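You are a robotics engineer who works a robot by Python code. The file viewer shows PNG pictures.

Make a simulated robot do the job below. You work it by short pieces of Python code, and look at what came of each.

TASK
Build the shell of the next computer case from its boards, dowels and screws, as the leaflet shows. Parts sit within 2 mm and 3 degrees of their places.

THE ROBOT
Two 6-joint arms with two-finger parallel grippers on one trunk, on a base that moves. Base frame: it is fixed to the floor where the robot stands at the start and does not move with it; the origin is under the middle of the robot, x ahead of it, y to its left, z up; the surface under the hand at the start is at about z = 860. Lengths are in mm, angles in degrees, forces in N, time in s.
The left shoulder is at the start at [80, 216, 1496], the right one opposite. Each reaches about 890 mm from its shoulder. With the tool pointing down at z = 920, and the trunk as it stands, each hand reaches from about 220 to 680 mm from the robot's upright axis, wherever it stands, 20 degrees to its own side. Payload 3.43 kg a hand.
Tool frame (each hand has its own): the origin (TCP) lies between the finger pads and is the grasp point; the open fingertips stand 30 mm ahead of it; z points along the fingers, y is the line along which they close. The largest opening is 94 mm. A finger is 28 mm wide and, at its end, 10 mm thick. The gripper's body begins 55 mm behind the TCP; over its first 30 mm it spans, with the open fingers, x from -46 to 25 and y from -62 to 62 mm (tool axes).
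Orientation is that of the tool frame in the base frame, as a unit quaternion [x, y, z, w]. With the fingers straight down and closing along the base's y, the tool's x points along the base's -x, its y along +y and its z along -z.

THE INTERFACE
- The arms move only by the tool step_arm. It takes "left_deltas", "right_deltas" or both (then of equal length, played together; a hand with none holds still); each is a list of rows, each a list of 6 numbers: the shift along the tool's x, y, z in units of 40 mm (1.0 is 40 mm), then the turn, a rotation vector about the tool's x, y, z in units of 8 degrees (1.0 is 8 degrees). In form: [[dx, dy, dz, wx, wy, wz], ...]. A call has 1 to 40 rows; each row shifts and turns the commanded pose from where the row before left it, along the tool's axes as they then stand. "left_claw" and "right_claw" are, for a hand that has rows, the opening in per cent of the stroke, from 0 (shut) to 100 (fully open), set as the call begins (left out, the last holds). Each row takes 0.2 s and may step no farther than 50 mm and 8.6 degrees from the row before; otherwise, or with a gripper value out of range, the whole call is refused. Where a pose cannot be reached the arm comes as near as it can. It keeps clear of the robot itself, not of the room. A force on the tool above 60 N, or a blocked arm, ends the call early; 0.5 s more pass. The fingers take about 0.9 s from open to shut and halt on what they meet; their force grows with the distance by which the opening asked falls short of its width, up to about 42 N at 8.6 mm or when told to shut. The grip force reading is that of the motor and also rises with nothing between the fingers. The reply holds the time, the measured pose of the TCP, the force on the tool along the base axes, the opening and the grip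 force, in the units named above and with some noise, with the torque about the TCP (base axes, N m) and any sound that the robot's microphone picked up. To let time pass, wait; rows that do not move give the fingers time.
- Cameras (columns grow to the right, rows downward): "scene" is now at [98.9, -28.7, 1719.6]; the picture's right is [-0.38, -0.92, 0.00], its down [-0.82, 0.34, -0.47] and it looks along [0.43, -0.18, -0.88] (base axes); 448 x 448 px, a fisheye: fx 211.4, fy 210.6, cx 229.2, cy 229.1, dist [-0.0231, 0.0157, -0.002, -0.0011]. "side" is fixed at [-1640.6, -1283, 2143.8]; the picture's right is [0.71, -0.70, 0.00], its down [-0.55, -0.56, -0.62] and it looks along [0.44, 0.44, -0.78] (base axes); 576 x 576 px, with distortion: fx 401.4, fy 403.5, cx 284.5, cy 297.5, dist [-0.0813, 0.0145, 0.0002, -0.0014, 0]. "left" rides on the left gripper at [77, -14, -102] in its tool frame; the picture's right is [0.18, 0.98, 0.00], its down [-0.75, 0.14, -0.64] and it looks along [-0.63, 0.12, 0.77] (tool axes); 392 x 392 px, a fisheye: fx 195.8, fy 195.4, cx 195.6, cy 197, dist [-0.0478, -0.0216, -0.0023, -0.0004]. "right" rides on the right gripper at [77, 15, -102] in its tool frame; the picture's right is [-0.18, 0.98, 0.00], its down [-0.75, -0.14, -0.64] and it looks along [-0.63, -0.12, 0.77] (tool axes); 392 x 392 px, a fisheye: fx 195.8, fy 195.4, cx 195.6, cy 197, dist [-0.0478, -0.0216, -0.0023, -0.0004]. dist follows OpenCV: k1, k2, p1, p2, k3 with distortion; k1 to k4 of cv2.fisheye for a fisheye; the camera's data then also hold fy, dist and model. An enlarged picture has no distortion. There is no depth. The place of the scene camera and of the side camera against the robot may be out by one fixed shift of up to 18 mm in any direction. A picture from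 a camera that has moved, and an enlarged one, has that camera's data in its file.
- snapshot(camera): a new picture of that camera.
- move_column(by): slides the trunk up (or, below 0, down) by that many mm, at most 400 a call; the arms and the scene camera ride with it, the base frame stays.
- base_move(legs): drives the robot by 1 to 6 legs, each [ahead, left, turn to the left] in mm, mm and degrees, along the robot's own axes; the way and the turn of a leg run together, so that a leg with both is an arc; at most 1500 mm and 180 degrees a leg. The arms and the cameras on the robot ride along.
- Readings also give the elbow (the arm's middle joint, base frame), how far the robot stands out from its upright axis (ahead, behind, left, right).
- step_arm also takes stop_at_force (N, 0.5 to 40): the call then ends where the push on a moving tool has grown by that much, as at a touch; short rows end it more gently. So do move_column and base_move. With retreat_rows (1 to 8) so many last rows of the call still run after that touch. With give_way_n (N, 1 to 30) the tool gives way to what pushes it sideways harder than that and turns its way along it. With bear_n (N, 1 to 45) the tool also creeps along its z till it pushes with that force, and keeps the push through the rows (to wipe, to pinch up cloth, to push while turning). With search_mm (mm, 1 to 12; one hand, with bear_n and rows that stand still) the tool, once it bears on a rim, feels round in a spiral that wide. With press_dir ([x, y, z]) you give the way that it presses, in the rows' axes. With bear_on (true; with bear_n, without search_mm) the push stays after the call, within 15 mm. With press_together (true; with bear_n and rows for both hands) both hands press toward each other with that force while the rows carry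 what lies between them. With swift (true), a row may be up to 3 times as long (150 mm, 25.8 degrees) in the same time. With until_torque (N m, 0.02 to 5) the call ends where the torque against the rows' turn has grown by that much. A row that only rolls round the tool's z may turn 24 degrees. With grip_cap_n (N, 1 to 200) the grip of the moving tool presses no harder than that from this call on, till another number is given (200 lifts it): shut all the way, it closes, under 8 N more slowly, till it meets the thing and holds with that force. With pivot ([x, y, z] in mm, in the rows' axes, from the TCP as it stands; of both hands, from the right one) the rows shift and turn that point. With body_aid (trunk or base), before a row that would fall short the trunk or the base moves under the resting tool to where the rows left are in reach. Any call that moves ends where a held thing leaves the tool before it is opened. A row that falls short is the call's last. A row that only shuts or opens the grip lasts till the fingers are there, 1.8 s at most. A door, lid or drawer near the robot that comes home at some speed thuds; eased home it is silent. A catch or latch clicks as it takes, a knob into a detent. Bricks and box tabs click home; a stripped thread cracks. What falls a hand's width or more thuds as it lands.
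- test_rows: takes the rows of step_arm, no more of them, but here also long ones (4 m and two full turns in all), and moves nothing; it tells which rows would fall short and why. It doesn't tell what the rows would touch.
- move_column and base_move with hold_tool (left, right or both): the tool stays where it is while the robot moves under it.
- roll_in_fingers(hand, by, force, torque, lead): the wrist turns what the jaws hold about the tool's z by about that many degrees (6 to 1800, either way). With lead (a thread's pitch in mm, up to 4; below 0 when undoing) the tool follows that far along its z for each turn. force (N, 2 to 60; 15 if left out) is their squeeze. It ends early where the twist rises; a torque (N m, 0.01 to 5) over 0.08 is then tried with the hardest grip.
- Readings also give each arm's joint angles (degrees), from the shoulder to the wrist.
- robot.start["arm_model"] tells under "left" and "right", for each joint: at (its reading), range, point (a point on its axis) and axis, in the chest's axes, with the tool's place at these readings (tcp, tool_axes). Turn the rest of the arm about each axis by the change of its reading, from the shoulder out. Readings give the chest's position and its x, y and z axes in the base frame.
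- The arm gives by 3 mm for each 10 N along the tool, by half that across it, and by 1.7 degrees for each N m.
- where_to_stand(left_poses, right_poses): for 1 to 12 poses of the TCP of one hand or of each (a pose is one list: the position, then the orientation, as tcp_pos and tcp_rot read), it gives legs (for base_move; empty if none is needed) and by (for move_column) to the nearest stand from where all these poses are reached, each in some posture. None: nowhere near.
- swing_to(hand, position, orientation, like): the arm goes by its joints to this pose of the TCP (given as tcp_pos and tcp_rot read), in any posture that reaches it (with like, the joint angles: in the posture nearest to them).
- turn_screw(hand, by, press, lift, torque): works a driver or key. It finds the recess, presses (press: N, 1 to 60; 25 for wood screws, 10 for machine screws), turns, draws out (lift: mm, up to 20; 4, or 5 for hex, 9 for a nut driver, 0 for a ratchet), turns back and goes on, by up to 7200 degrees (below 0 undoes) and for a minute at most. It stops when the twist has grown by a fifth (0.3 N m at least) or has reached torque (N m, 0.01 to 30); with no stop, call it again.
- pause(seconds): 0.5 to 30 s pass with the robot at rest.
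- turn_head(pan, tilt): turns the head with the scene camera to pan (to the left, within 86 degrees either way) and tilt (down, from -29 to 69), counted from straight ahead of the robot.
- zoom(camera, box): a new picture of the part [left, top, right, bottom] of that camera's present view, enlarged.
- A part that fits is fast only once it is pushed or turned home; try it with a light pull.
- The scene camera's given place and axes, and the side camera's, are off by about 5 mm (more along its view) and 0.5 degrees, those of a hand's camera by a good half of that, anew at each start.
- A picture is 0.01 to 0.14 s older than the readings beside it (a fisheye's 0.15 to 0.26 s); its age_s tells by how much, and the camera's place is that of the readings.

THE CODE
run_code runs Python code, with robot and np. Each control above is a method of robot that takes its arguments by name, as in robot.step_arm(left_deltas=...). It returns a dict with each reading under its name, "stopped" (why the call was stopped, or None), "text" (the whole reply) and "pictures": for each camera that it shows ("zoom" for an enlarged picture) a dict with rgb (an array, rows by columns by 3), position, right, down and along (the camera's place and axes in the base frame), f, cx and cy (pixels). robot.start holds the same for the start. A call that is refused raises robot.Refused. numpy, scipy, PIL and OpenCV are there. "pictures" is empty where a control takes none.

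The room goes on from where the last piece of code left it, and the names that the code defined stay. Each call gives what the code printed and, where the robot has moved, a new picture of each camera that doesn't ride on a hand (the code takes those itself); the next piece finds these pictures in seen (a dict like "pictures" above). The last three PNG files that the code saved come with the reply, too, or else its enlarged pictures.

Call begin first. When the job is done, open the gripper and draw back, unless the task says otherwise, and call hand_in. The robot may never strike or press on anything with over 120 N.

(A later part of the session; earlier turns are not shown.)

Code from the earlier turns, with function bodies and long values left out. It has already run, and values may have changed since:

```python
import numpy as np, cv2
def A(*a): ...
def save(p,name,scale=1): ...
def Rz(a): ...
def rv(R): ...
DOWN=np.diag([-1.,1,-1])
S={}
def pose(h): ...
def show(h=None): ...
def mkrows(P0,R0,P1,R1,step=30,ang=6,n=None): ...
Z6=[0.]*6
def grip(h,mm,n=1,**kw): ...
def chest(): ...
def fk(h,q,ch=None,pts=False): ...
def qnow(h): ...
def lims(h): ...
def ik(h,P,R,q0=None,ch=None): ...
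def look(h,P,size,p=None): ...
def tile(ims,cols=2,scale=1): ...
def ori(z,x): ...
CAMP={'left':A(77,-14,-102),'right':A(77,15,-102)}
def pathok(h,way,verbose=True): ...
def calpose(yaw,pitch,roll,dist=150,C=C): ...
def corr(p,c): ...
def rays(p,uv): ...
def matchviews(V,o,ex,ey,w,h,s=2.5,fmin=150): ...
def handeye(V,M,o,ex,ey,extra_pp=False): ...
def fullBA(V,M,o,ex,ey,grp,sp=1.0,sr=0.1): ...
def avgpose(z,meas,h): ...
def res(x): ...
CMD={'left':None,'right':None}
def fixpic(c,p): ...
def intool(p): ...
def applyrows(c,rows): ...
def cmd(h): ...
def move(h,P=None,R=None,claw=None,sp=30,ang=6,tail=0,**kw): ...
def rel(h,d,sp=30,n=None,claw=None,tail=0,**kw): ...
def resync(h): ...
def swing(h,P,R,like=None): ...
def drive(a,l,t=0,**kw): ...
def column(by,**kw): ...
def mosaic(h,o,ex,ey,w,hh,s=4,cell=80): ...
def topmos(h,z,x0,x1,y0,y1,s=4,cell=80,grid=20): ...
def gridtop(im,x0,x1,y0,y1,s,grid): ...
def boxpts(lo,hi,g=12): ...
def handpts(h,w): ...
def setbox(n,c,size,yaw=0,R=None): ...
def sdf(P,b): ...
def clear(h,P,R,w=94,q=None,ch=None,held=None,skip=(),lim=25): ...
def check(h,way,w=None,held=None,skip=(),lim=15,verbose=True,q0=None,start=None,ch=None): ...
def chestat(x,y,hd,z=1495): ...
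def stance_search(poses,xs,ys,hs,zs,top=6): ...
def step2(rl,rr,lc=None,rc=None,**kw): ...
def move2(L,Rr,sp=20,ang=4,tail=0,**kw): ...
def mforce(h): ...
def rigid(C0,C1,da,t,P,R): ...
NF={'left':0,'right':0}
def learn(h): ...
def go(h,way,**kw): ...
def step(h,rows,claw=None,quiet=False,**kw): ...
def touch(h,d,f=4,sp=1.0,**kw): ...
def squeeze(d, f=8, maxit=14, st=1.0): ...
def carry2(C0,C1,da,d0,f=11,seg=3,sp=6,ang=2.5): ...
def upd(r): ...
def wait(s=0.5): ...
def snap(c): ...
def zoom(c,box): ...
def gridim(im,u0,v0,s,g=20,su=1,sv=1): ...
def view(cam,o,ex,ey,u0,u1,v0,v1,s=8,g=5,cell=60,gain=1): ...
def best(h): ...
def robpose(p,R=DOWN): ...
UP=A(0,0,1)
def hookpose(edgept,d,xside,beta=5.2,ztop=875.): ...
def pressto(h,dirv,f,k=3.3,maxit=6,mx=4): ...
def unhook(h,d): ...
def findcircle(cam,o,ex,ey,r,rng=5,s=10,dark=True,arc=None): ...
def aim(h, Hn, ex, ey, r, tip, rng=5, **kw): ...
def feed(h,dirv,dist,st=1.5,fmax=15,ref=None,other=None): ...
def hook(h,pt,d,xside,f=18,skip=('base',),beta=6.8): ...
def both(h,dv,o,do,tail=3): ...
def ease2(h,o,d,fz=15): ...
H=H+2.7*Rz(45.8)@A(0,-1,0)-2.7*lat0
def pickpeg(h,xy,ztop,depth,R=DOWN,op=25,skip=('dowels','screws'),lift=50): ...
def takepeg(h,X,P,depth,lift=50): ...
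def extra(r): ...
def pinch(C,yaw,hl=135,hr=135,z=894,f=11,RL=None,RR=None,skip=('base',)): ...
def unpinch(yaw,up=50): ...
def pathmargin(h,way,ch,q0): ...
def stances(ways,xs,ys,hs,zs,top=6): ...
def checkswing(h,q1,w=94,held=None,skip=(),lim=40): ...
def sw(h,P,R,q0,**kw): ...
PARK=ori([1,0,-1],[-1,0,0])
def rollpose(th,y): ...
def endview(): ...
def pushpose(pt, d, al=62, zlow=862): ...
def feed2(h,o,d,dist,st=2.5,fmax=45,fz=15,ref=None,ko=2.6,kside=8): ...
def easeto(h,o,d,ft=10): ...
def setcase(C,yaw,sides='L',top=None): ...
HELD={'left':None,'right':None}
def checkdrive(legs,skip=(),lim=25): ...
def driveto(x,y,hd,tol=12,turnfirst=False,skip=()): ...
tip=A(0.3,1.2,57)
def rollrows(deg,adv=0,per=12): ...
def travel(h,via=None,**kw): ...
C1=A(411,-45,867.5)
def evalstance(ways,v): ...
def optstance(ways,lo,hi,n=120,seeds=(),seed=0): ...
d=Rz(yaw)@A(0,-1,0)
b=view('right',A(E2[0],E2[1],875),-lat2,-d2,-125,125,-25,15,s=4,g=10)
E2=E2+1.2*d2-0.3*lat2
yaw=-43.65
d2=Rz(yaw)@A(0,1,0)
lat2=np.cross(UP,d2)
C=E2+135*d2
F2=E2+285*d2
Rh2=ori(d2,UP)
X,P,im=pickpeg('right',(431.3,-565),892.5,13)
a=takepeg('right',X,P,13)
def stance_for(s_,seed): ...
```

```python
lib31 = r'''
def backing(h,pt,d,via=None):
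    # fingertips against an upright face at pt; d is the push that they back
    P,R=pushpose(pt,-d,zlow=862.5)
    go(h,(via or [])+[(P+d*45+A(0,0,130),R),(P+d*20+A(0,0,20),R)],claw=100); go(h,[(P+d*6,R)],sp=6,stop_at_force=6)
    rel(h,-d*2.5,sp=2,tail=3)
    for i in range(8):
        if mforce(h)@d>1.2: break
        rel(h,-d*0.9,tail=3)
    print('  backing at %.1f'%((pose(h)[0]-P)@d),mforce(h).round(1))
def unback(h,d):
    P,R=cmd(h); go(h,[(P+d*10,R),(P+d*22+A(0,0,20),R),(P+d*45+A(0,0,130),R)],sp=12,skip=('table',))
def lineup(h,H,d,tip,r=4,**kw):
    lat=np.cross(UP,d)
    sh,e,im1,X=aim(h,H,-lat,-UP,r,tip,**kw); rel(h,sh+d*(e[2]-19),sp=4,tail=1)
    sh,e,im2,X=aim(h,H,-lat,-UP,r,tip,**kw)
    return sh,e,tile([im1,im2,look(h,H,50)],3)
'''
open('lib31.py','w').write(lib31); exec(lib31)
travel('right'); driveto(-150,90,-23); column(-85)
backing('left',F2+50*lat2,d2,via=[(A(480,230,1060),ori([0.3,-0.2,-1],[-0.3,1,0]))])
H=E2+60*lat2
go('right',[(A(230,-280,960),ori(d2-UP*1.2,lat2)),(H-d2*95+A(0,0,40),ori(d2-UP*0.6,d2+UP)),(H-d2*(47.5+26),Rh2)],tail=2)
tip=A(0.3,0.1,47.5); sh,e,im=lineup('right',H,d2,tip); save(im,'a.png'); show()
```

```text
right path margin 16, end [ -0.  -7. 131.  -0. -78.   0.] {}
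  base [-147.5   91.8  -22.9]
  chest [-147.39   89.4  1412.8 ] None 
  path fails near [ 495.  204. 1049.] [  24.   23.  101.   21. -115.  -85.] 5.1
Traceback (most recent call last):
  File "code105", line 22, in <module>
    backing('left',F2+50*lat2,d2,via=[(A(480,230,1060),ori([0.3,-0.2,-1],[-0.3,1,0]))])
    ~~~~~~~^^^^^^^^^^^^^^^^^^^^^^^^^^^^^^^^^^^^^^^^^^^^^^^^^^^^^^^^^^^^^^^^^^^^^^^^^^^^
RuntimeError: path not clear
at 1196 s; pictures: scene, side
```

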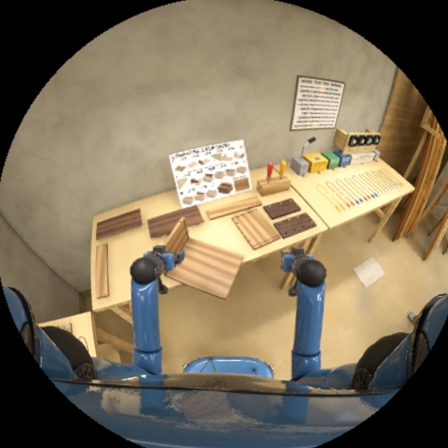

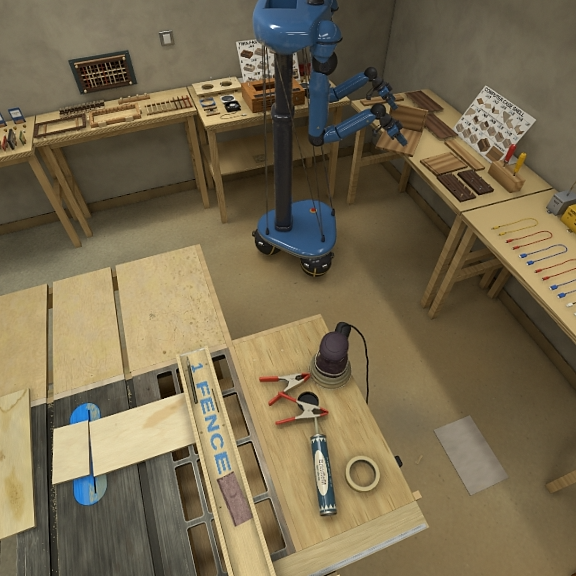

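```python
lib32 = r'''
def segclear(h,q0,q1,w,held,skip,need):
    n=int(np.abs(np.array(q1)-q0).max()/4)+2; m=99
    for t in np.linspace(0,1,n):
        q=q0+(q1-q0)*t
        if abs(q[4])<8 and abs(q1[3]-q0[3])>2: return -1
        P,R=fk(h,q); c=clear(h,P,R,w,q,None,held,skip,40)
        if c: m=min(m,min(c.values()))
        c0,C0=chest(); pts=[P,P+R@CAMP[h],P-205*R[:,2]]
        for p in pts:
            l=C0.T@(p-c0)
            if l[0]<200 and abs(l[1])<200: m=min(m,-1)
        if m<need: return m
    return m
def plan(h,P,R,q0=None,w=None,held=None,skip=(),need=12,tries=150):
    w=S[h+'_width'] if w is None else w; held=HELD[h] if held is None else held
    qs=qnow(h); qg,e=ik(h,np.array(P,float),R,qs if q0 is None else q0)
    if e>1: raise RuntimeError('no ik %s'%qg.round(0))
    if segclear(h,qs,qg,w,held,skip,need)>=need: return [qs,qg]
    rg=np.random.default_rng(1); L=lims(h); bestp=None
    for i in range(tries):
        t=rg.uniform(0.2,0.8); v=qs+(qg-qs)*t+rg.normal(size=6)*A(12,12,15,12,15,12)*(0.5+i/tries); v=np.clip(v,L[:,0]+5,L[:,1]-5); v[2]=max(v[2],20)
        if segclear(h,qs,v,w,held,skip,need)>=need and segclear(h,v,qg,w,held,skip,need)>=need: return [qs,v,qg]
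    raise RuntimeError('no plan')
def jgo(h,P,R,q0=None,claw=None,w=None,held=None,skip=(),need=12,sp=30,ang=6):
    if w is None and claw is not None: w=max(claw*0.94,S[h+'_width'])
    path=plan(h,P,R,q0,w,held,skip,need); way=[]
    for a,b in zip(path[:-1],path[1:]):
        T=np.linspace(0,1,60); ps=[fk(h,a+(b-a)*t) for t in T]; last=ps[0]; tl=0
        for t,p in zip(T[1:],ps[1:]):
            if np.linalg.norm(p[0]-last[0])>sp*0.75 or np.linalg.norm(rv(last[1].T@p[1]))>ang*0.75 or np.abs(b-a).max()*(t-tl)>9 or t==1: way.append(p); last=p; tl=t
    way[-1]=(np.array(P,float),R)
    P0,R0=cmd(h); rows=[]
    for P1,R1 in way: rows+=mkrows(P0,R0,P1,R1,45,8.3); P0,R0=P1,R1
    rows+=[Z6]
    if CMD[h] is None: NF[h]=0
    for i in range(0,len(rows),40):
        r=step(h,rows[i:i+40],claw)
        if r['stopped'] or 'out of reach' in r['text']: show(h); raise RuntimeError('stopped')
    learn(h); print('  jgo',h,len(path),'pts; q',qnow(h).round(0),'err',(pose(h)[0]-P).round(1)); return r
def column(by,skip=(),**kw):
    c0,C0=chest(); cl={}
    if not kw:
        for h in ('left','right'):
            P,R=pose(h)
            for t in np.linspace(0,1,6): cl.update(clear(h,P+UP*by*t,R,S[h+'_width'],qnow(h),(c0+UP*by*t,C0),HELD[h],skip,12))
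        if cl: raise RuntimeError('column not clear %s'%cl)
    r=upd(robot.move_column(by=float(by),**kw)); CMD['left']=CMD['right']=None
    print('  chest',chest()[0],r['stopped'],extra(r)); return r
def travel(h,via=None,z=None,**kw):
    sg=1 if h=='left' else -1
    Rt=PARK if HELD[h] is None else ori([1,0,-0.45],[-1,0,-1])
    P,R=robpose([500,sg*215,chest()[0][2]-365 if z is None else z],Rt)
    if via: go(h,via,held=HELD[h],sp=40,ang=8)
    return jgo(h,P,R,[0,-8,130,0,-70,0],**kw)
def backing(h,pt,d,q0):
    P,R=pushpose(pt,-d,zlow=862.5)
    jgo(h,P+d*28+A(0,0,25),R,q0,claw=100); go(h,[(P+d*6,R)],sp=6,stop_at_force=6)
    rel(h,-d*2.5,sp=2,tail=3)
    for i in range(8):
        if mforce(h)@d>1.2: break
        rel(h,-d*0.9,tail=3)
    print('  backing at %.1f'%((pose(h)[0]-P)@d),mforce(h).round(1))
def unback(h,d):
    P,R=cmd(h); rel(h,d*8+UP,sp=3); go(h,[(P+d*28+A(0,0,25),R)],sp=12)
'''
open('lib32.py','w').write(lib32); exec(lib32)
print(clear('left',*pose('left'),94,qnow('left'),lim=60))
backing('left',F2+50*lat2,d2,[17,43,37,22,-97,-128])
H=E2+60*lat2
jgo('right',H-d2*(47.5+45),Rh2,[8,1,62,96,-79,62]); go('right',[(H-d2*(47.5+26),Rh2)])
tip=A(0.3,0.1,47.5); sh,e,im=lineup('right',H,d2,tip); save(im,'a.png'); show()
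```

```text
{'tips-sideL': 8.3, 'fingers-sideL': 34.7}
Traceback (most recent call last):
  File "code106", line 70, in <module>
    backing('left',F2+50*lat2,d2,[17,43,37,22,-97,-128])
    ~~~~~~~^^^^^^^^^^^^^^^^^^^^^^^^^^^^^^^^^^^^^^^^^^^^^
RuntimeError: no plan
at 1196 s; pictures: none, as the robot has not moved
```

```python
go('left',[(cmd('left')[0]+A(-15,40,25),cmd('left')[1])])
backing('left',F2+50*lat2,d2,[17,43,37,22,-97,-128])
H=E2+60*lat2
jgo('right',H-d2*(47.5+45),Rh2,[8,1,62,96,-79,62]); go('right',[(H-d2*(47.5+26),Rh2)])
tip=A(0.3,0.1,47.5); sh,e,im=lineup('right',H,d2,tip); save(im,'a.png'); show()
```

```text
left path margin 9, end [  6. -10. 138.   5. -84.  -5.] {}
  jgo left 3 pts; q [  18.   39.   48.   22. -104. -127.] err [0.9 0.7 0.5]
  left path margin 12, end [  17.   37.   48.   22. -101. -126.] {'tips-table': 2.5, 'tips-sideL': 6.0}
  backing at -0.2 [1.5 1.4 0.1]
  jgo right 2 pts; q [ 15.  -2.  64.  93. -85.  61.] err [-1.1 -0.1 -0.2]
  right path margin 34, end [ 11.  -2.  64.  95. -81.  62.] {}
  hole [273.3 -98.5 868. ] score 0.41 r 4.0 tool err [ 0.6  -0.37 24.8 ]
  hole [273.3 -98.5 868.4] score 0.41 r 4.0 tool err [-0.38 -0.17 19.56]
left P [494.1 119.3 894.8] x [ 0.609  0.64  -0.468] z [-0.324 -0.337 -0.884] F [ 1.8  2.7 -0.6] T [ 0.03 -0.05 -0.01] w 94.0 g 0.0 q [  16   36   49   22 -101 -125]
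right P [ 226.8 -147.7  868.3] x [ 0.004 -0.001  1.   ] z [ 0.687  0.726 -0.002] F [-1.1 -1.4  0.6] T [ 0.01  0.03 -0.01] w 6.0 g 42.3 q [ 10  -2  64  95 -80  62]
at 1220 s; pictures: scene, side, a.png
```

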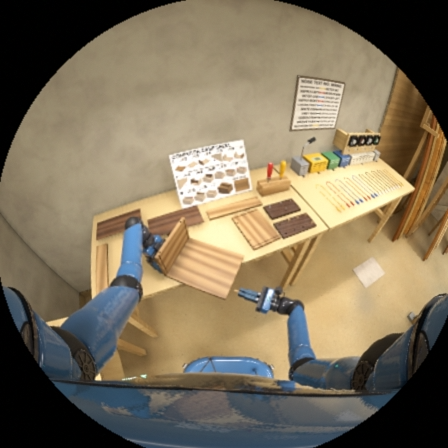

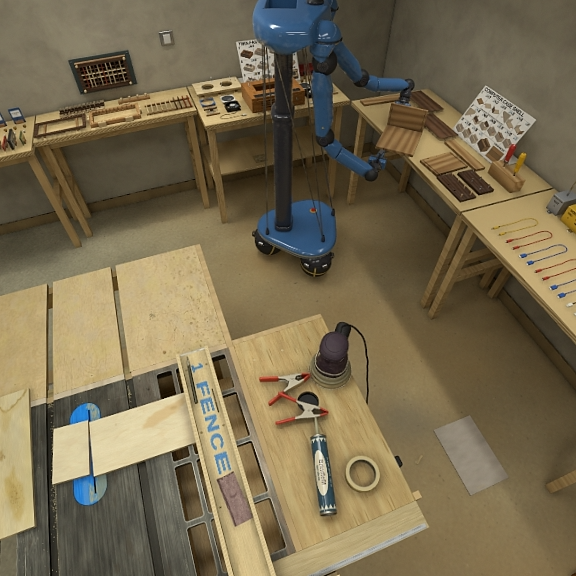

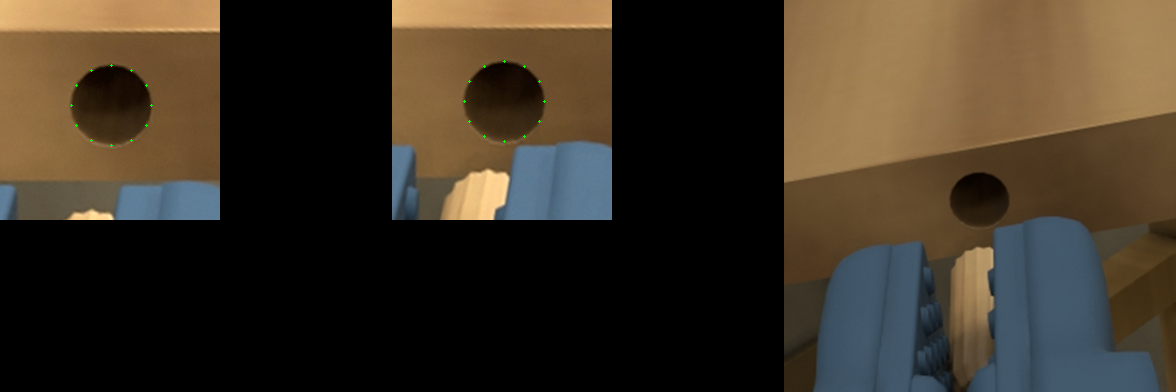

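```python
Pref=best('right')[0]+d2*e[2]
rel('right',sh*0.7+d2*(e[2]-2),sp=4,tail=1)
feed2('right','left',d2,18,2.0,17,fz=None,ref=Pref)
save(look('right',H,50),'a.png')
```

```text
s -3.5 other 0.0 rel -3.5  F 3.7 side [-0.9  0.8 -1. ] other F 3.5 z -0.1
   s -3.3 other 1.6 rel -4.9  F 10.3 side [-0.   0.  -0.2] other F 7.9 z 0.2
   s -3.3 other 1.7 rel -5.1  F 14.5 side [-0.4  0.4  0.3] other F 10.6 z 0.3
   s -3.0 other 1.8 rel -4.7  F 19.6 side [-0.1  0.1  2.6] other F 15.0 z 0.1
at 1226 s; pictures: scene, side, a.png
```

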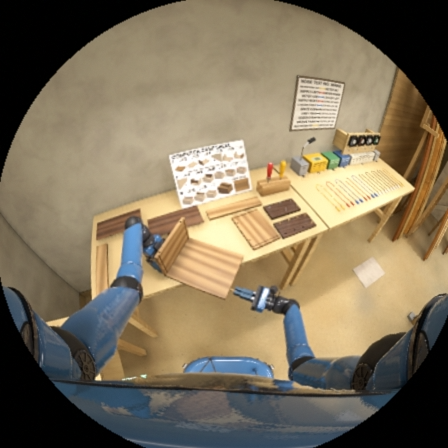

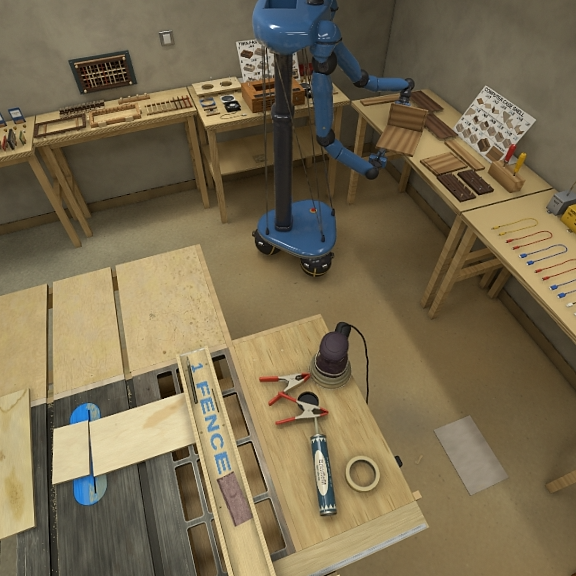

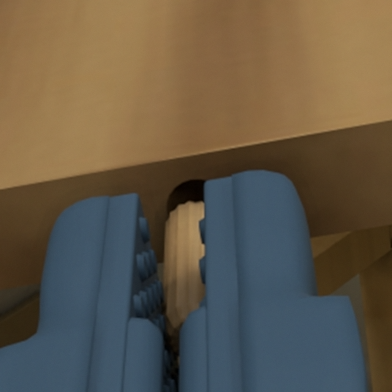

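```python
easeto('right','left',d2,3); rel('right',-d2*2.5,sp=1.5,tail=3); print(mforce('right'),mforce('left'))
def tipview(h,zt):
    P,R=best(h); return view(h,P+R@A(0,0,zt),R[:,1],-R[:,0],-9,9,-9,9,s=22,g=2,gain=1.4)
a=tipview('right',48.5); rel('right',[0,0,2.0],tail=2); b=tipview('right',48.5); save(tile([a,b],2),'a.png'); print((best('right')[0]-Pref)@d2)
```

```text
eased [-1.3 -2.3 -1.2] [ 0.9  1.1 -0.1]
[ 0.07 -0.03 -0.03] [0.1  0.24 0.08]
-3.2244090761170217
at 1230 s; pictures: scene, side, a.png
```

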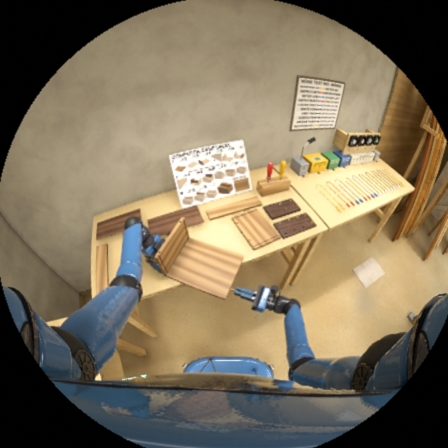

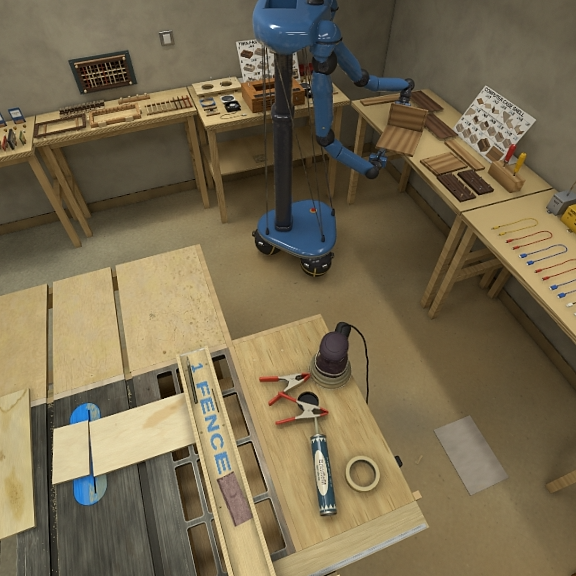

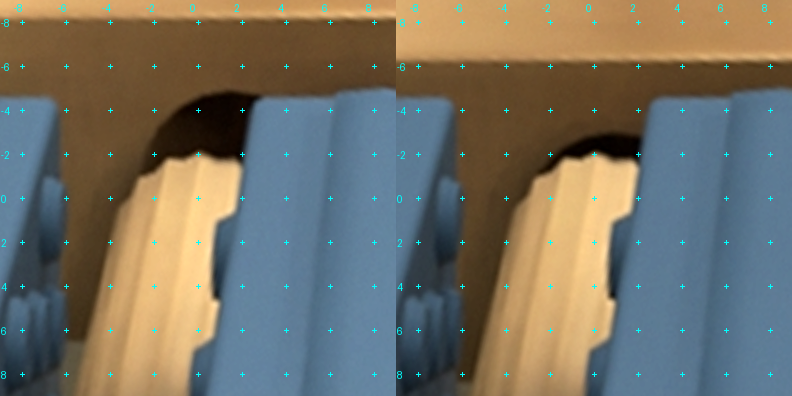

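```python
R=pose('right')[1]; rel('right',R@A(-0.6,1.0,0),tail=2); a=tipview('right',48.5)
Pref=best('right')[0]+d2*1.5
feed2('right','left',d2,18,1.8,15,fz=None,ref=Pref)
save(tile([a,tipview('right',44)],2),'a.png')
```

```text
s -0.4 other 0.0 rel -0.4  F -0.1 side [-0.1  0.1  0.3] other F 0.1 z -0.1
   s 2.3 other 0.0 rel 2.3  F 0.3 side [ 0.3 -0.2 -0.1] other F 0.2 z -0.1
   s 2.9 other -0.1 rel 2.9  F 3.8 side [-0.3  0.3  0.2] other F 1.5 z 0.0
   s 3.8 other -0.1 rel 3.9  F 5.7 side [-0.   0.  -1.5] other F 3.6 z -0.2
   s 5.4 other -0.1 rel 5.5  F 7.2 side [-0.1  0.1  0.6] other F 5.9 z 0.1
   s 5.8 other -0.1 rel 6.0  F 10.0 side [-0.3  0.3 -1.1] other F 8.6 z 0.1
   s 5.8 other -0.3 rel 6.1  F 11.3 side [-0.7  0.7 -1. ] other F 9.7 z 0.1
   s 8.0 other -0.0 rel 8.1  F 14.1 side [-0.2  0.2 -0.4] other F 10.8 z -0.5
   s 10.1 other -0.1 rel 10.2  F 15.6 side [-0.2  0.2  1.8] other F 11.9 z 0.3
at 1240 s; pictures: scene, side, a.png
```

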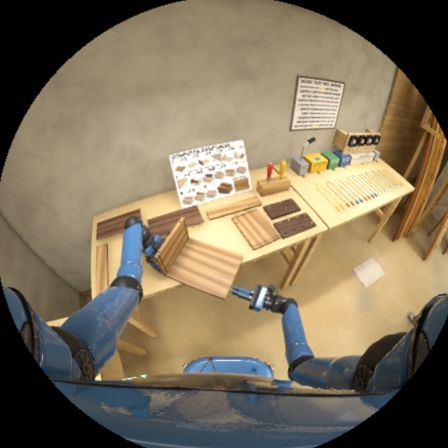

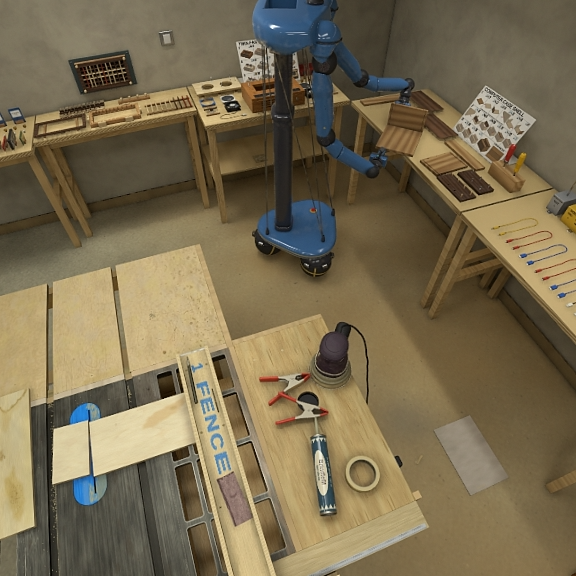

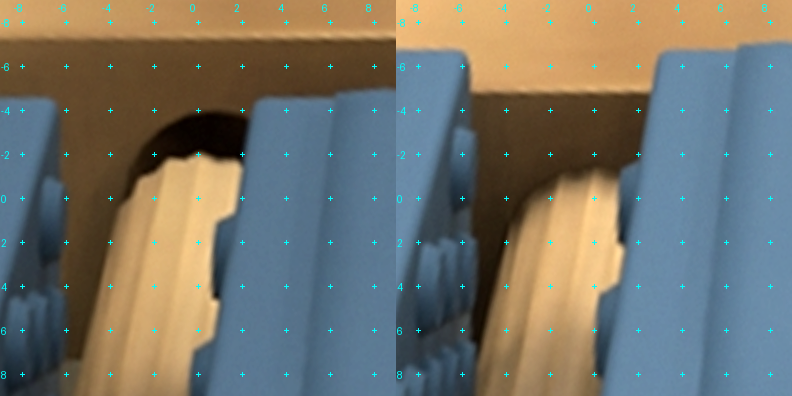

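```python
lib33 = r'''
def easeoff(h,o,d):
    for i in range(20):
        f=-mforce(h)@d; fo=mforce(o)@d
        if f<1.5: break
        r=both(h,-d*min(2.5,f/2.8+0.3),o,d*np.clip(fo/2.6,0,2.2)*(f>6),tail=3)
    print('  eased',mforce(h).round(1),mforce(o).round(1))
def tipview(h,zt):
    P,R=best(h); return view(h,P+R@A(0,0,zt),R[:,1],-R[:,0],-9,9,-9,9,s=22,g=2,gain=1.4)
'''
open('lib33.py','w').write(lib33); exec(lib33)
easeoff('right','left',d2)
grip('right',13,n=2); rel('right',-d2*19,sp=6,tail=1); grip('right',0)
feed2('right','left',d2,50,2.5,42,fz=None,ref=Pref+18.5*d2)
easeoff('right','left',d2)
rel('right',-d2*22,sp=5)
go('right',[(H-d2*45+A(0,0,65),ori(d2-UP*1.0,d2+UP))],claw=100,w=30)
b=view('right',A(E2[0],E2[1],867.5),-lat2,-d2,-120,0,-15,20,s=8,gain=1.3)
save(b,'a.png'); show()
```

```text
eased [0.2 1.5 0.8] [-0.4  0.4  0.2]
   s -27.4 other -0.0 rel -27.3  F -0.3 side [-0.  0.  0.] other F 0.2 z 0.1
   s -24.2 other 0.0 rel -24.2  F -0.3 side [ 0.1 -0.1 -0.2] other F 0.1 z 0.1
   s -23.1 other 0.0 rel -23.1  F 0.1 side [-0.   0.  -0.3] other F -0.0 z 0.4
   s -19.3 other -0.0 rel -19.2  F 0.1 side [-0.1  0.1  0.2] other F -0.0 z 0.1
   s -19.2 other -0.2 rel -19.0  F 5.2 side [-0.5  0.5  1.2] other F 1.5 z -0.2
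   s -19.3 other 0.7 rel -20.0  F 9.8 side [-0.6  0.6  1.8] other F 6.1 z 0.1
   s -18.7 other 1.0 rel -19.7  F 15.6 side [-0.4  0.4  2.5] other F 11.4 z -0.5
   s -14.4 other 1.4 rel -15.8  F 18.7 side [-0.5  0.4  0.3] other F 14.9 z 0.1
   s -14.8 other 0.9 rel -15.6  F 22.9 side [ 0.1 -0.1  0.8] other F 19.4 z -0.1
   s -12.2 other 0.8 rel -12.9  F 25.4 side [ 0.6 -0.6  1.2] other F 24.1 z -0.3
   s -12.2 other 1.7 rel -13.9  F 29.7 side [-0.1  0.   1.6] other F 29.2 z -1.0
   s -9.5 other 1.7 rel -11.1  F 32.7 side [ 0.3 -0.3  1.6] other F 32.0 z -0.1
   s -8.5 other 1.6 rel -10.1  F 36.2 side [-0.4  0.4  0. ] other F 36.0 z -0.6
   s -6.2 other 0.9 rel -7.1  F 40.3 side [ 0.1 -0.1  0.4] other F 39.3 z -0.7
   s -6.2 other 0.9 rel -7.1  F 42.4 side [ 0.3 -0.3  2.5] other F 40.3 z -1.1
  eased [0.4 0.3 0.1] [ 2.4  2.2 -0. ]
  right path margin 34, end [ -5.  -6. 108.  40. -81. 117.] {}
left P [496.2 120.6 895.2] x [ 0.609  0.64  -0.468] z [-0.324 -0.337 -0.884] F [1.9 2.5 0.7] T [ 0.03 -0.03 -0.01] w 94.0 g 0.1 q [  16   36   48   22 -101 -126]
right P [ 241.5 -130.3  933.2] x [0.492 0.51  0.706] z [ 0.491  0.507 -0.709] F [-0.4 -1.2  0.3] T [ 0.01 -0.    0.  ] w 93.7 g 0.0 q [ -6  -6 108  40 -81 117]
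at 1269 s; pictures: scene, side, a.png
```

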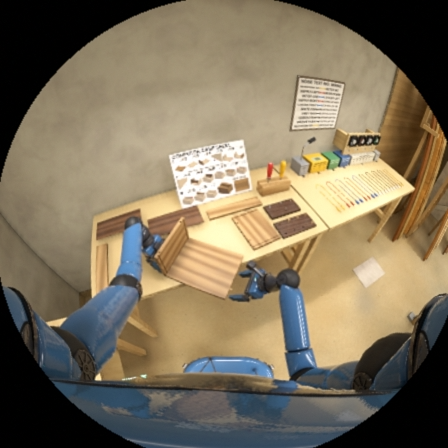

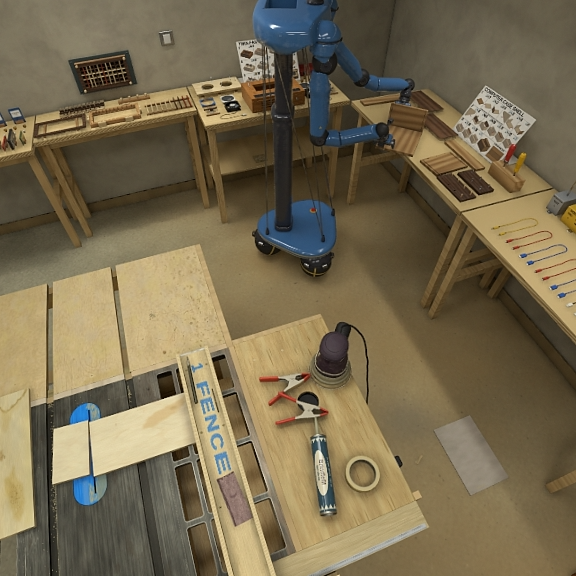

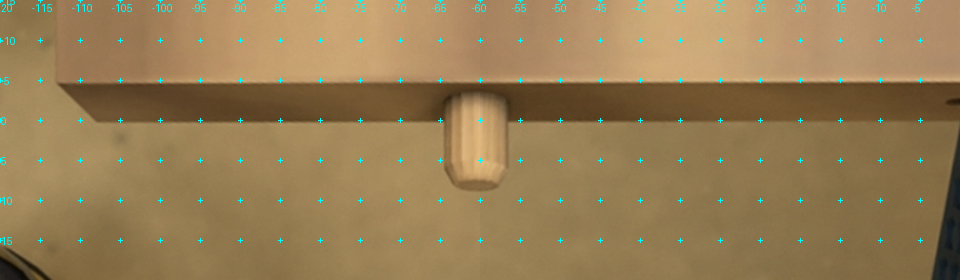

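```python
H=H+2.4*d2+0.5*lat2
go('right',[(H-d2*62+A(0,0,12),Rh2),(H-d2*46,Rh2)],claw=0,w=94)
feed2('right','left',d2,15,3,30,fz=None,ref=H-30*d2)
feed2('right','left',d2,20,1.6,47.5,fz=None,ref=H-30*d2)
easeoff('right','left',d2)
rel('right',-d2*22,sp=5)
go('right',[(H-d2*45+A(0,0,65),ori(d2-UP*1.0,d2+UP))],claw=100,w=30)
b=view('right',A(E2[0],E2[1],867.5),-lat2,-d2,-120,0,-15,20,s=8,gain=1.3)
save(b,'a.png'); show()
```

```text
right path margin 36, end [  5.  -1.  62.  98. -76.  61.] {'tips-base': 13.6}
   s -13.7 other 0.0 rel -13.7  F -0.2 side [-0.   0.   0.1] other F 3.2 z 0.3
   s -11.6 other 0.0 rel -11.6  F 0.4 side [-0.1  0.1  0.2] other F 3.3 z 0.2
   s -11.4 other 0.2 rel -11.7  F 6.3 side [-0.7  0.6  1.8] other F 4.6 z -0.2
   s -9.4 other 0.6 rel -10.0  F 14.1 side [-0.9  0.9 -1. ] other F 11.2 z 0.0
   s -9.6 other 1.2 rel -10.8  F 21.3 side [-1.1  1.1  1. ] other F 17.9 z 0.2
   s -9.3 other 0.2 rel -9.5  F 23.1 side [-0.3  0.3  1.1] other F 18.9 z -0.1
   s -8.1 other 1.7 rel -9.8  F 26.3 side [-0.1  0.1  1.6] other F 22.0 z 0.1
   s -6.9 other 2.1 rel -9.0  F 30.4 side [-0.2  0.2  2. ] other F 26.6 z 0.5
   s -6.8 other 2.0 rel -8.8  F 34.3 side [-0.1  0.1  2.2] other F 30.9 z 0.0
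   s -6.7 other 1.1 rel -7.8  F 37.5 side [ 0.5 -0.5  2.7] other F 35.3 z -0.3
   s -6.7 other 0.3 rel -7.0  F 41.6 side [-0.3  0.3  0.6] other F 38.9 z -0.6
   s -6.8 other 0.4 rel -7.2  F 44.1 side [ 0.7 -0.6  0.8] other F 41.3 z 0.1
   s -5.8 other 0.4 rel -6.2  F 46.3 side [-0.2  0.2  1.7] other F 43.4 z -0.9
   s -5.3 other 3.1 rel -8.4  F 47.9 side [-0.4  0.4  1.3] other F 45.4 z -1.3
  eased [-0.1 -0.1  0. ] [2.7 2.9 0. ]
  right path margin 34, end [ -6.  -6. 108.  40. -81. 117.] {}
left P [497.8 122.7 894.8] x [ 0.608  0.639 -0.47 ] z [-0.326 -0.339 -0.883] F [ 2.3  3.  -1.2] T [ 0.06 -0.04  0.04] w 94.1 g 0.2 q [  16   36   48   22 -101 -126]
right P [ 243.8 -130.9  932.7] x [0.49  0.509 0.708] z [ 0.489  0.511 -0.706] F [-0.2  0.4 -0.1] T [-0.01  0.    0.  ] w 94.0 g 0.0 q [ -6  -6 108  40 -81 117]
at 1296 s; pictures: scene, side, a.png
```

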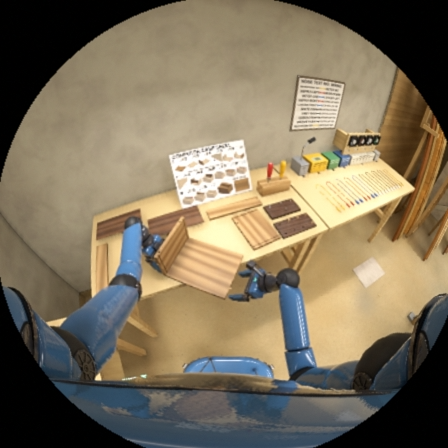

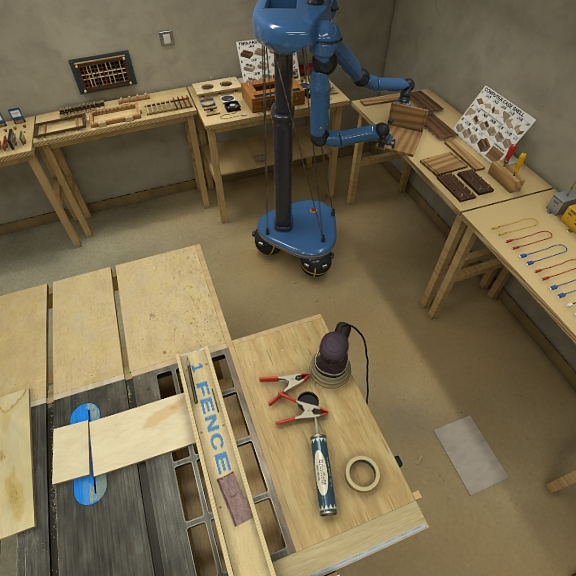

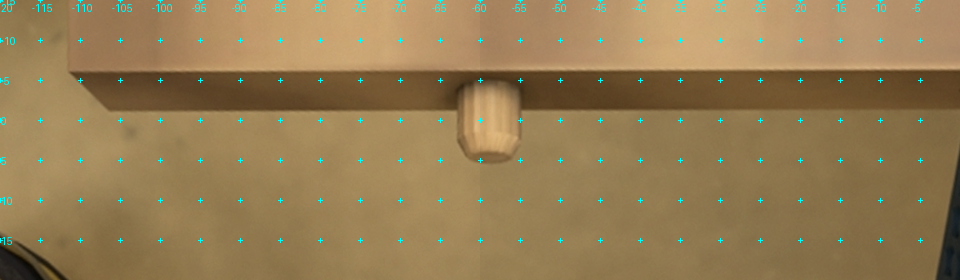

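```python
E2=E2+3.8*d2-1.0*lat2; F2=E2+285*d2; setcase(E2+135*d2,yaw)
go('right',[(cmd('right')[0]-d2*30+A(0,-30,40),cmd('right')[1])],claw=25,w=94)
rel('left',d2*8+UP,sp=3)
P,R=pushpose(F2,-d2,zlow=863); go('left',[(P+d2*7,R)],sp=10); move('left',P-d2*11,R,sp=1.5,tail=2); print(mforce('left'))
E2=E2-11*d2; F2=E2+285*d2; setcase(E2+135*d2,yaw)
unback('left',d2); travel('left',z=1085); travel('right',z=1085)
column(85); driveto(-20,-130,-20)
X,P,im=pickpeg('right',(431.3,-619.3),892.5,13); a=takepeg('right',X,P,13)
save(tile([im,a],2),'a.png'); show('right')
```

```text
right path margin 22, end [  5.  -5. 114.  43. -93. 114.] {}
  path fails near [540.  93. 896.] [  14.   55.   12.   23.  -83. -130.] 4.4
Traceback (most recent call last):
  File "code113", line 5, in <module>
    P,R=pushpose(F2,-d2,zlow=863); go('left',[(P+d2*7,R)],sp=10); move('left',P-d2*11,R,sp=1.5,tail=2); print(mforce('left'))
                                   ~~^^^^^^^^^^^^^^^^^^^^^^^^^^^
RuntimeError: path not clear
at 1298 s; pictures: scene, side
```

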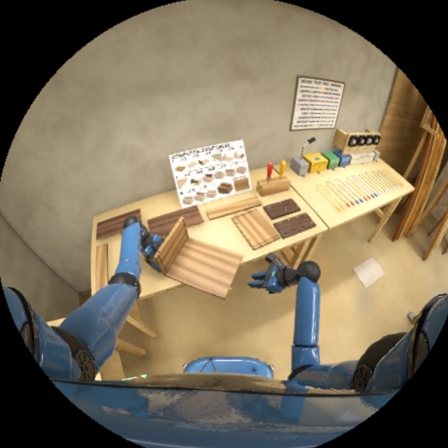

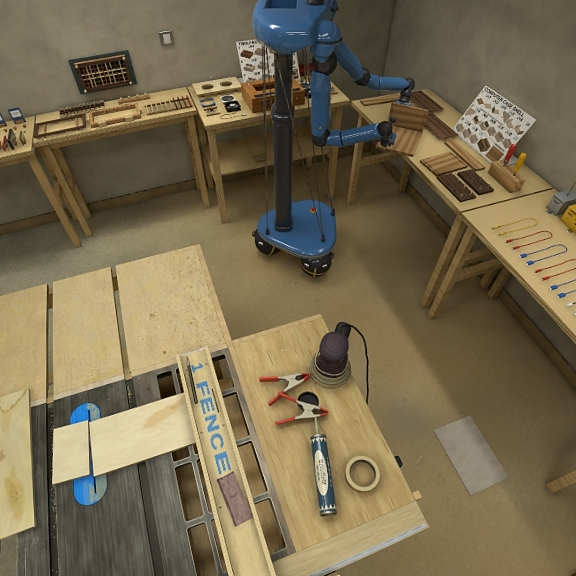

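```python
go('left',[(cmd('left')[0]+d2*18+A(0,0,25),cmd('left')[1])]); travel('left',z=1085); travel('right',z=1085)
column(85); driveto(-20,-130,-20)
X,P,im=pickpeg('right',(431.3,-619.3),892.5,13); a=takepeg('right',X,P,13)
save(tile([im,a],2),'a.png'); show('right')
```

```text
left path margin 11, end [  18.   39.   48.   22. -104. -127.] {}
  jgo left 3 pts; q [  1.  -4. 135.   1. -86.  -0.] err [-1.5  0.4 -0.5]
  jgo right 2 pts; q [ -1.  -4. 135.  -0. -86.   0.] err [ 0.1 -0.1  0.1]
  chest [-149.53   89.74 1499.1 ] None 
  base [ -18.6 -136.   -19.9]
  right path margin 16, end [ 10.  27.  64.   0. -91. -30.] {}
  right path margin 26, end [ 10.  28.  58.   0. -86. -30.] {}
  top at [ 430.8 -621.3  892.5] tool [ 0.8 -0.9 37.5] score 0.18
  closed 6.3 [-1.4 -1.2  1.2]
right P [ 429.8 -621.1  959.5] x [-1.    -0.003 -0.003] z [ 0.003  0.005 -1.   ] F [ 0.  -0.3 -0.1] T [0.03 0.   0.  ] w 6.3 g 41.8 q [ 10  27  65   0 -92 -30]
at 1327 s; pictures: scene, side, a.png
```

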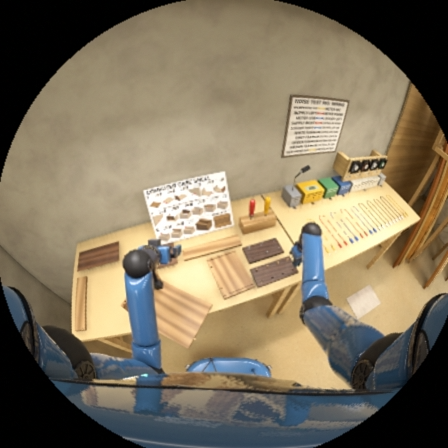

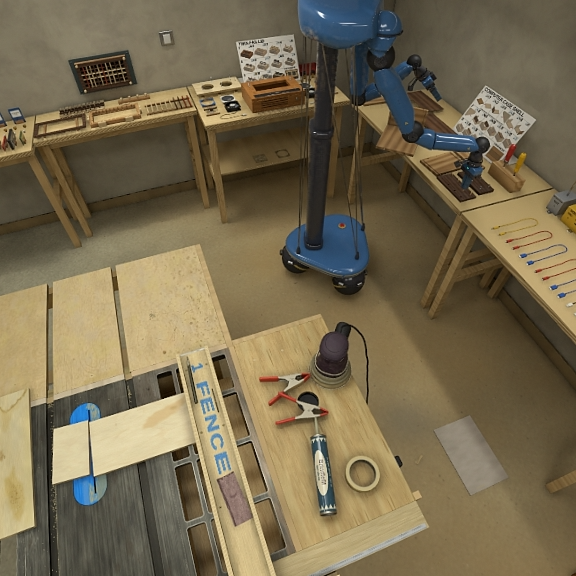

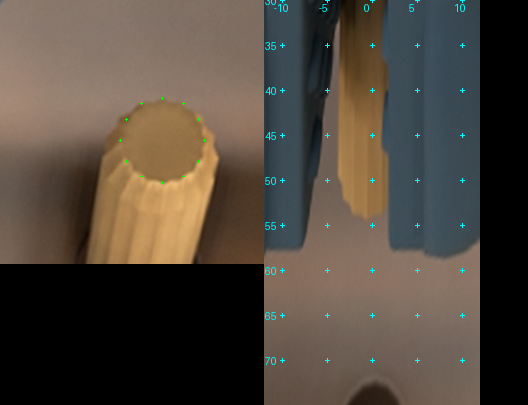

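```python
travel('right',z=1170); travel('left',z=1170); driveto(-68,150,-25); column(-95)
P,R=pushpose(F2,-d2,zlow=863)
jgo('left',P+d2*28+A(0,0,25),R,[8,35,50,24,-98,-118],claw=100); go('left',[(P+d2*5,R)],sp=6,stop_at_force=6); move('left',P-d2*11,R,sp=1.5,tail=3); print(mforce('left'))
rel('left',d2*8+UP,sp=3); E2=E2-11*d2; F2=E2+285*d2; setcase(E2+135*d2,yaw)
P,R=pushpose(F2-50*lat2,-d2,zlow=862.5); go('left',[(P+d2*7,R)],sp=10); rel('left',-d2*3.5,sp=2,tail=3)
for i in range(8):
    if mforce('left')@d2>1.2: break
    rel('left',-d2*0.9,tail=3)
print((pose('left')[0]-P)@d2,mforce('left'))
H=E2-60*lat2
jgo('right',H-d2*(48.7+45),Rh2,[28,19,37,85,-97,57]); go('right',[(H-d2*(48.7+26),Rh2)])
tip=A(-0.3,-0.2,48.7); sh,e,im=lineup('right',H,d2,tip); 
rel('right',sh+d2*(e[2]-4),sp=4,tail=1)
save(tile([im,tipview('right',48.7)],1),'a.png'); show()
```

```text
jgo right 2 pts; q [ -0.  -4. 135.  -1. -87.   0.] err [0.3 1.2 2.1]
  jgo left 2 pts; q [ -0.  -4. 135.   0. -86.   0.] err [ 0.3  1.  -0.2]
  base [-67.6 154.8 -25.1]
  chest [ -68.31  149.87 1406.  ] None 
  jgo left 3 pts; q [  11.   32.   62.   25. -107. -115.] err [-1.5 -0.8 -2. ]
  left path margin 10, end [   9.   30.   61.   25. -103. -114.] {'tips-table': 3.0, 'tips-sideL': 5.0}
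[3.02 3.   0.26]
  left path margin 15, end [   5.   41.   42.   25.  -94. -115.] {'tips-table': 2.5, 'tips-sideL': 7.0}
1.064805176005832 [ 2.01  2.18 -0.12]
  jgo right 2 pts; q [ 29.  21.  34.  84. -98.  54.] err [ 0.2  0.1 -1. ]
  right path margin 19, end [ 26.  20.  35.  86. -96.  55.] {}
  hole [ 356.5 -187.8  869.2] score 0.32 r 3.8 tool err [ 1.5   0.8  26.49]
  hole [ 356.5 -187.8  869.4] score 0.32 r 3.8 tool err [-0.12  0.33 18.69]
left P [563.5  46.4 894.9] x [ 0.609  0.641 -0.467] z [-0.321 -0.338 -0.884] F [ 1.8  2.7 -1. ] T [ 0.01 -0.06  0.01] w 94.1 g 0.0 q [   5   39   44   26  -95 -114]
right P [ 321.3 -225.9  870.2] x [-0.002  0.002  1.   ] z [ 0.691  0.722 -0.001] F [0.7 0.1 0.4] T [-0.01 -0.02  0.  ] w 6.3 g 41.8 q [ 23  19  38  88 -94  57]
at 1364 s; pictures: scene, side, a.png
```

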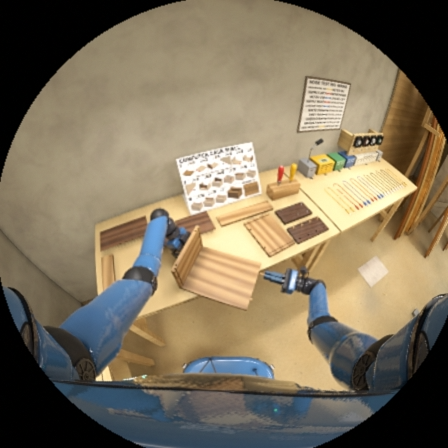

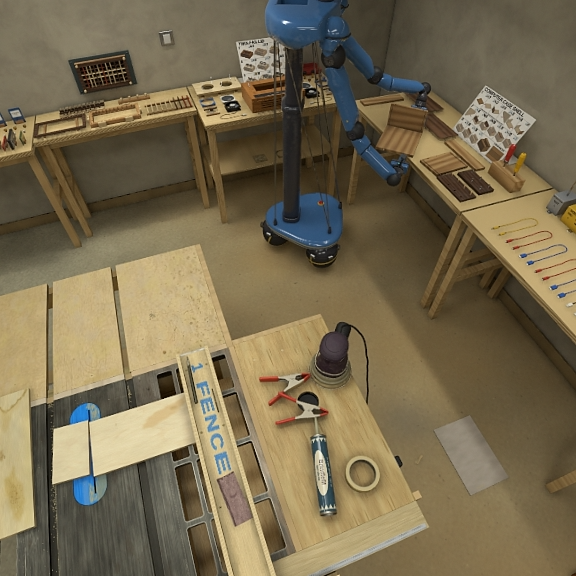

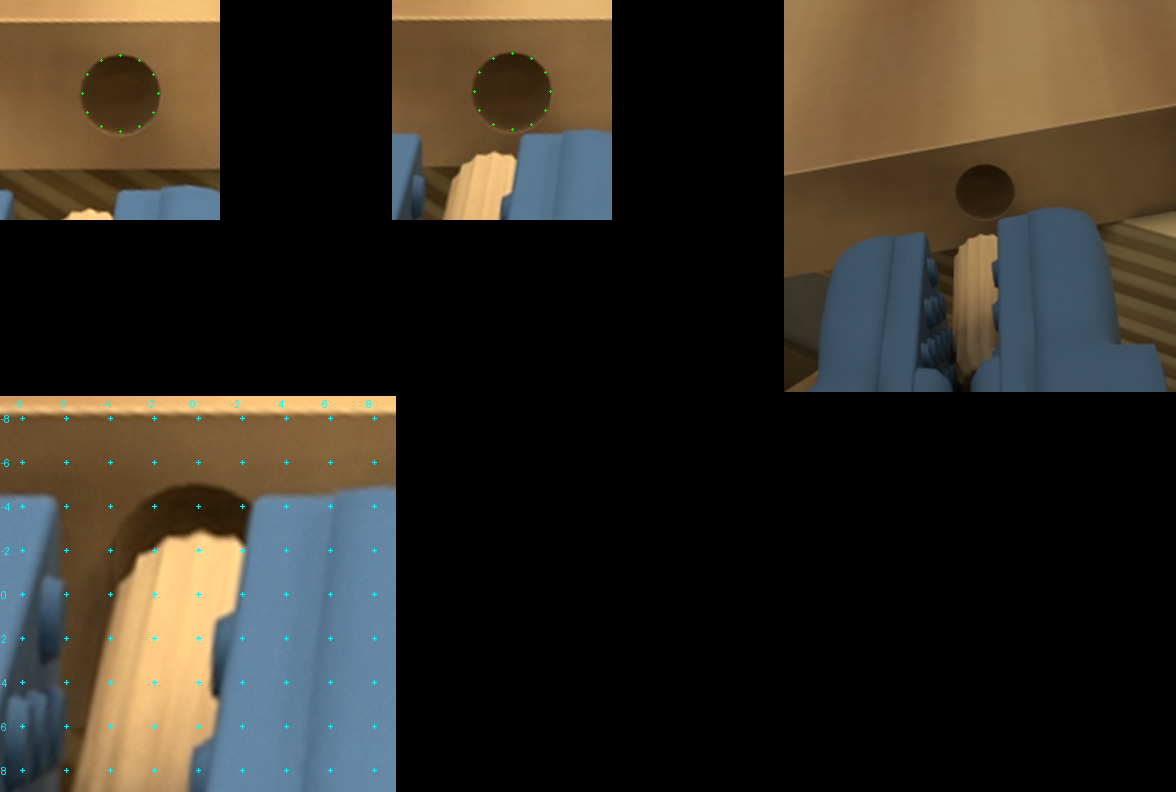

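```python
rel('right',d2*4.5-UP*1.5,sp=2,tail=3); print(mforce('right')); a=tipview('right',48.7)
rel('right',d2*1.5,sp=2,tail=3); print(mforce('right')); b=tipview('right',48.7)
save(tile([a,b],2),'a.png')
```

```text
[-0.27 -0.25 -0.28]
[0.41 0.09 0.16]
at 1368 s; pictures: scene, side, a.png
```

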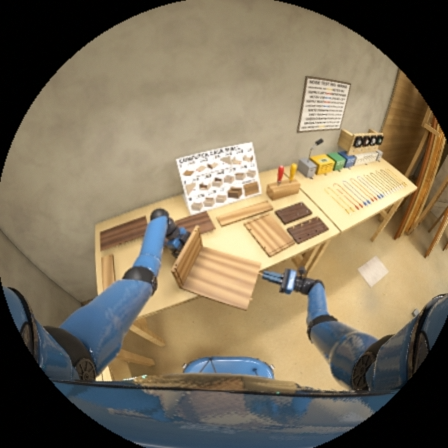

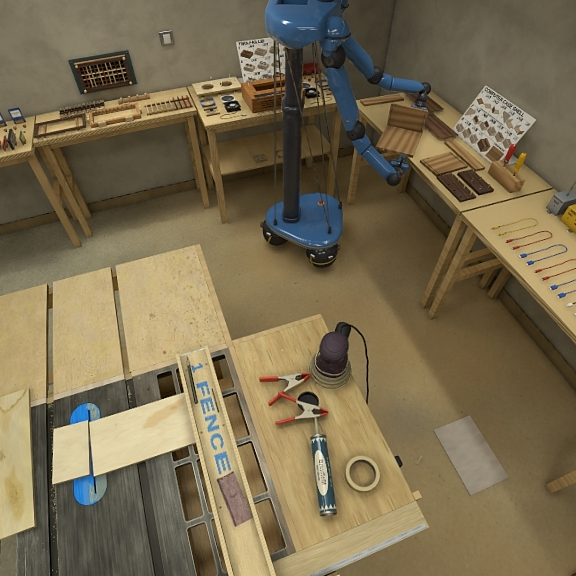

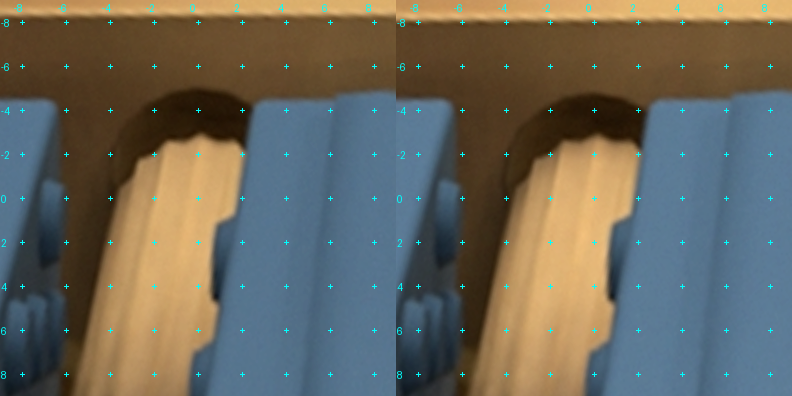

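```python
Pref=best('right')[0]+d2*1.0
feed2('right','left',d2,16.2,1.8,14,fz=None,ref=Pref)
save(tipview('right',44),'a.png')
```

```text
s 0.8 other -0.0 rel 0.8  F 0.9 side [-0.3  0.3  2.3] other F 3.4 z -0.1
   s 1.0 other -0.1 rel 1.1  F 3.4 side [-1.   1.   1.2] other F 4.1 z -0.1
   s 1.0 other 0.2 rel 0.8  F 4.9 side [-1.   1.   1.1] other F 5.5 z 0.1
   s 1.9 other 1.2 rel 0.7  F 6.8 side [-0.7  0.6  1. ] other F 6.8 z 0.2
   s 4.4 other 0.7 rel 3.7  F 8.0 side [-0.4  0.4 -0.2] other F 7.2 z 0.1
   s 5.9 other 0.9 rel 5.0  F 10.6 side [ 0.7 -0.6 -1.7] other F 7.7 z -0.0
   s 5.8 other 0.8 rel 5.0  F 12.1 side [ 0.3 -0.3  0. ] other F 9.2 z -0.2
   s 8.8 other 0.5 rel 8.4  F 13.0 side [ 0.4 -0.4 -2.2] other F 10.8 z -0.1
   s 10.4 other -0.1 rel 10.4  F 12.1 side [ 0.1 -0.1  2.2] other F 12.3 z 0.1
at 1376 s; pictures: scene, side, a.png
```

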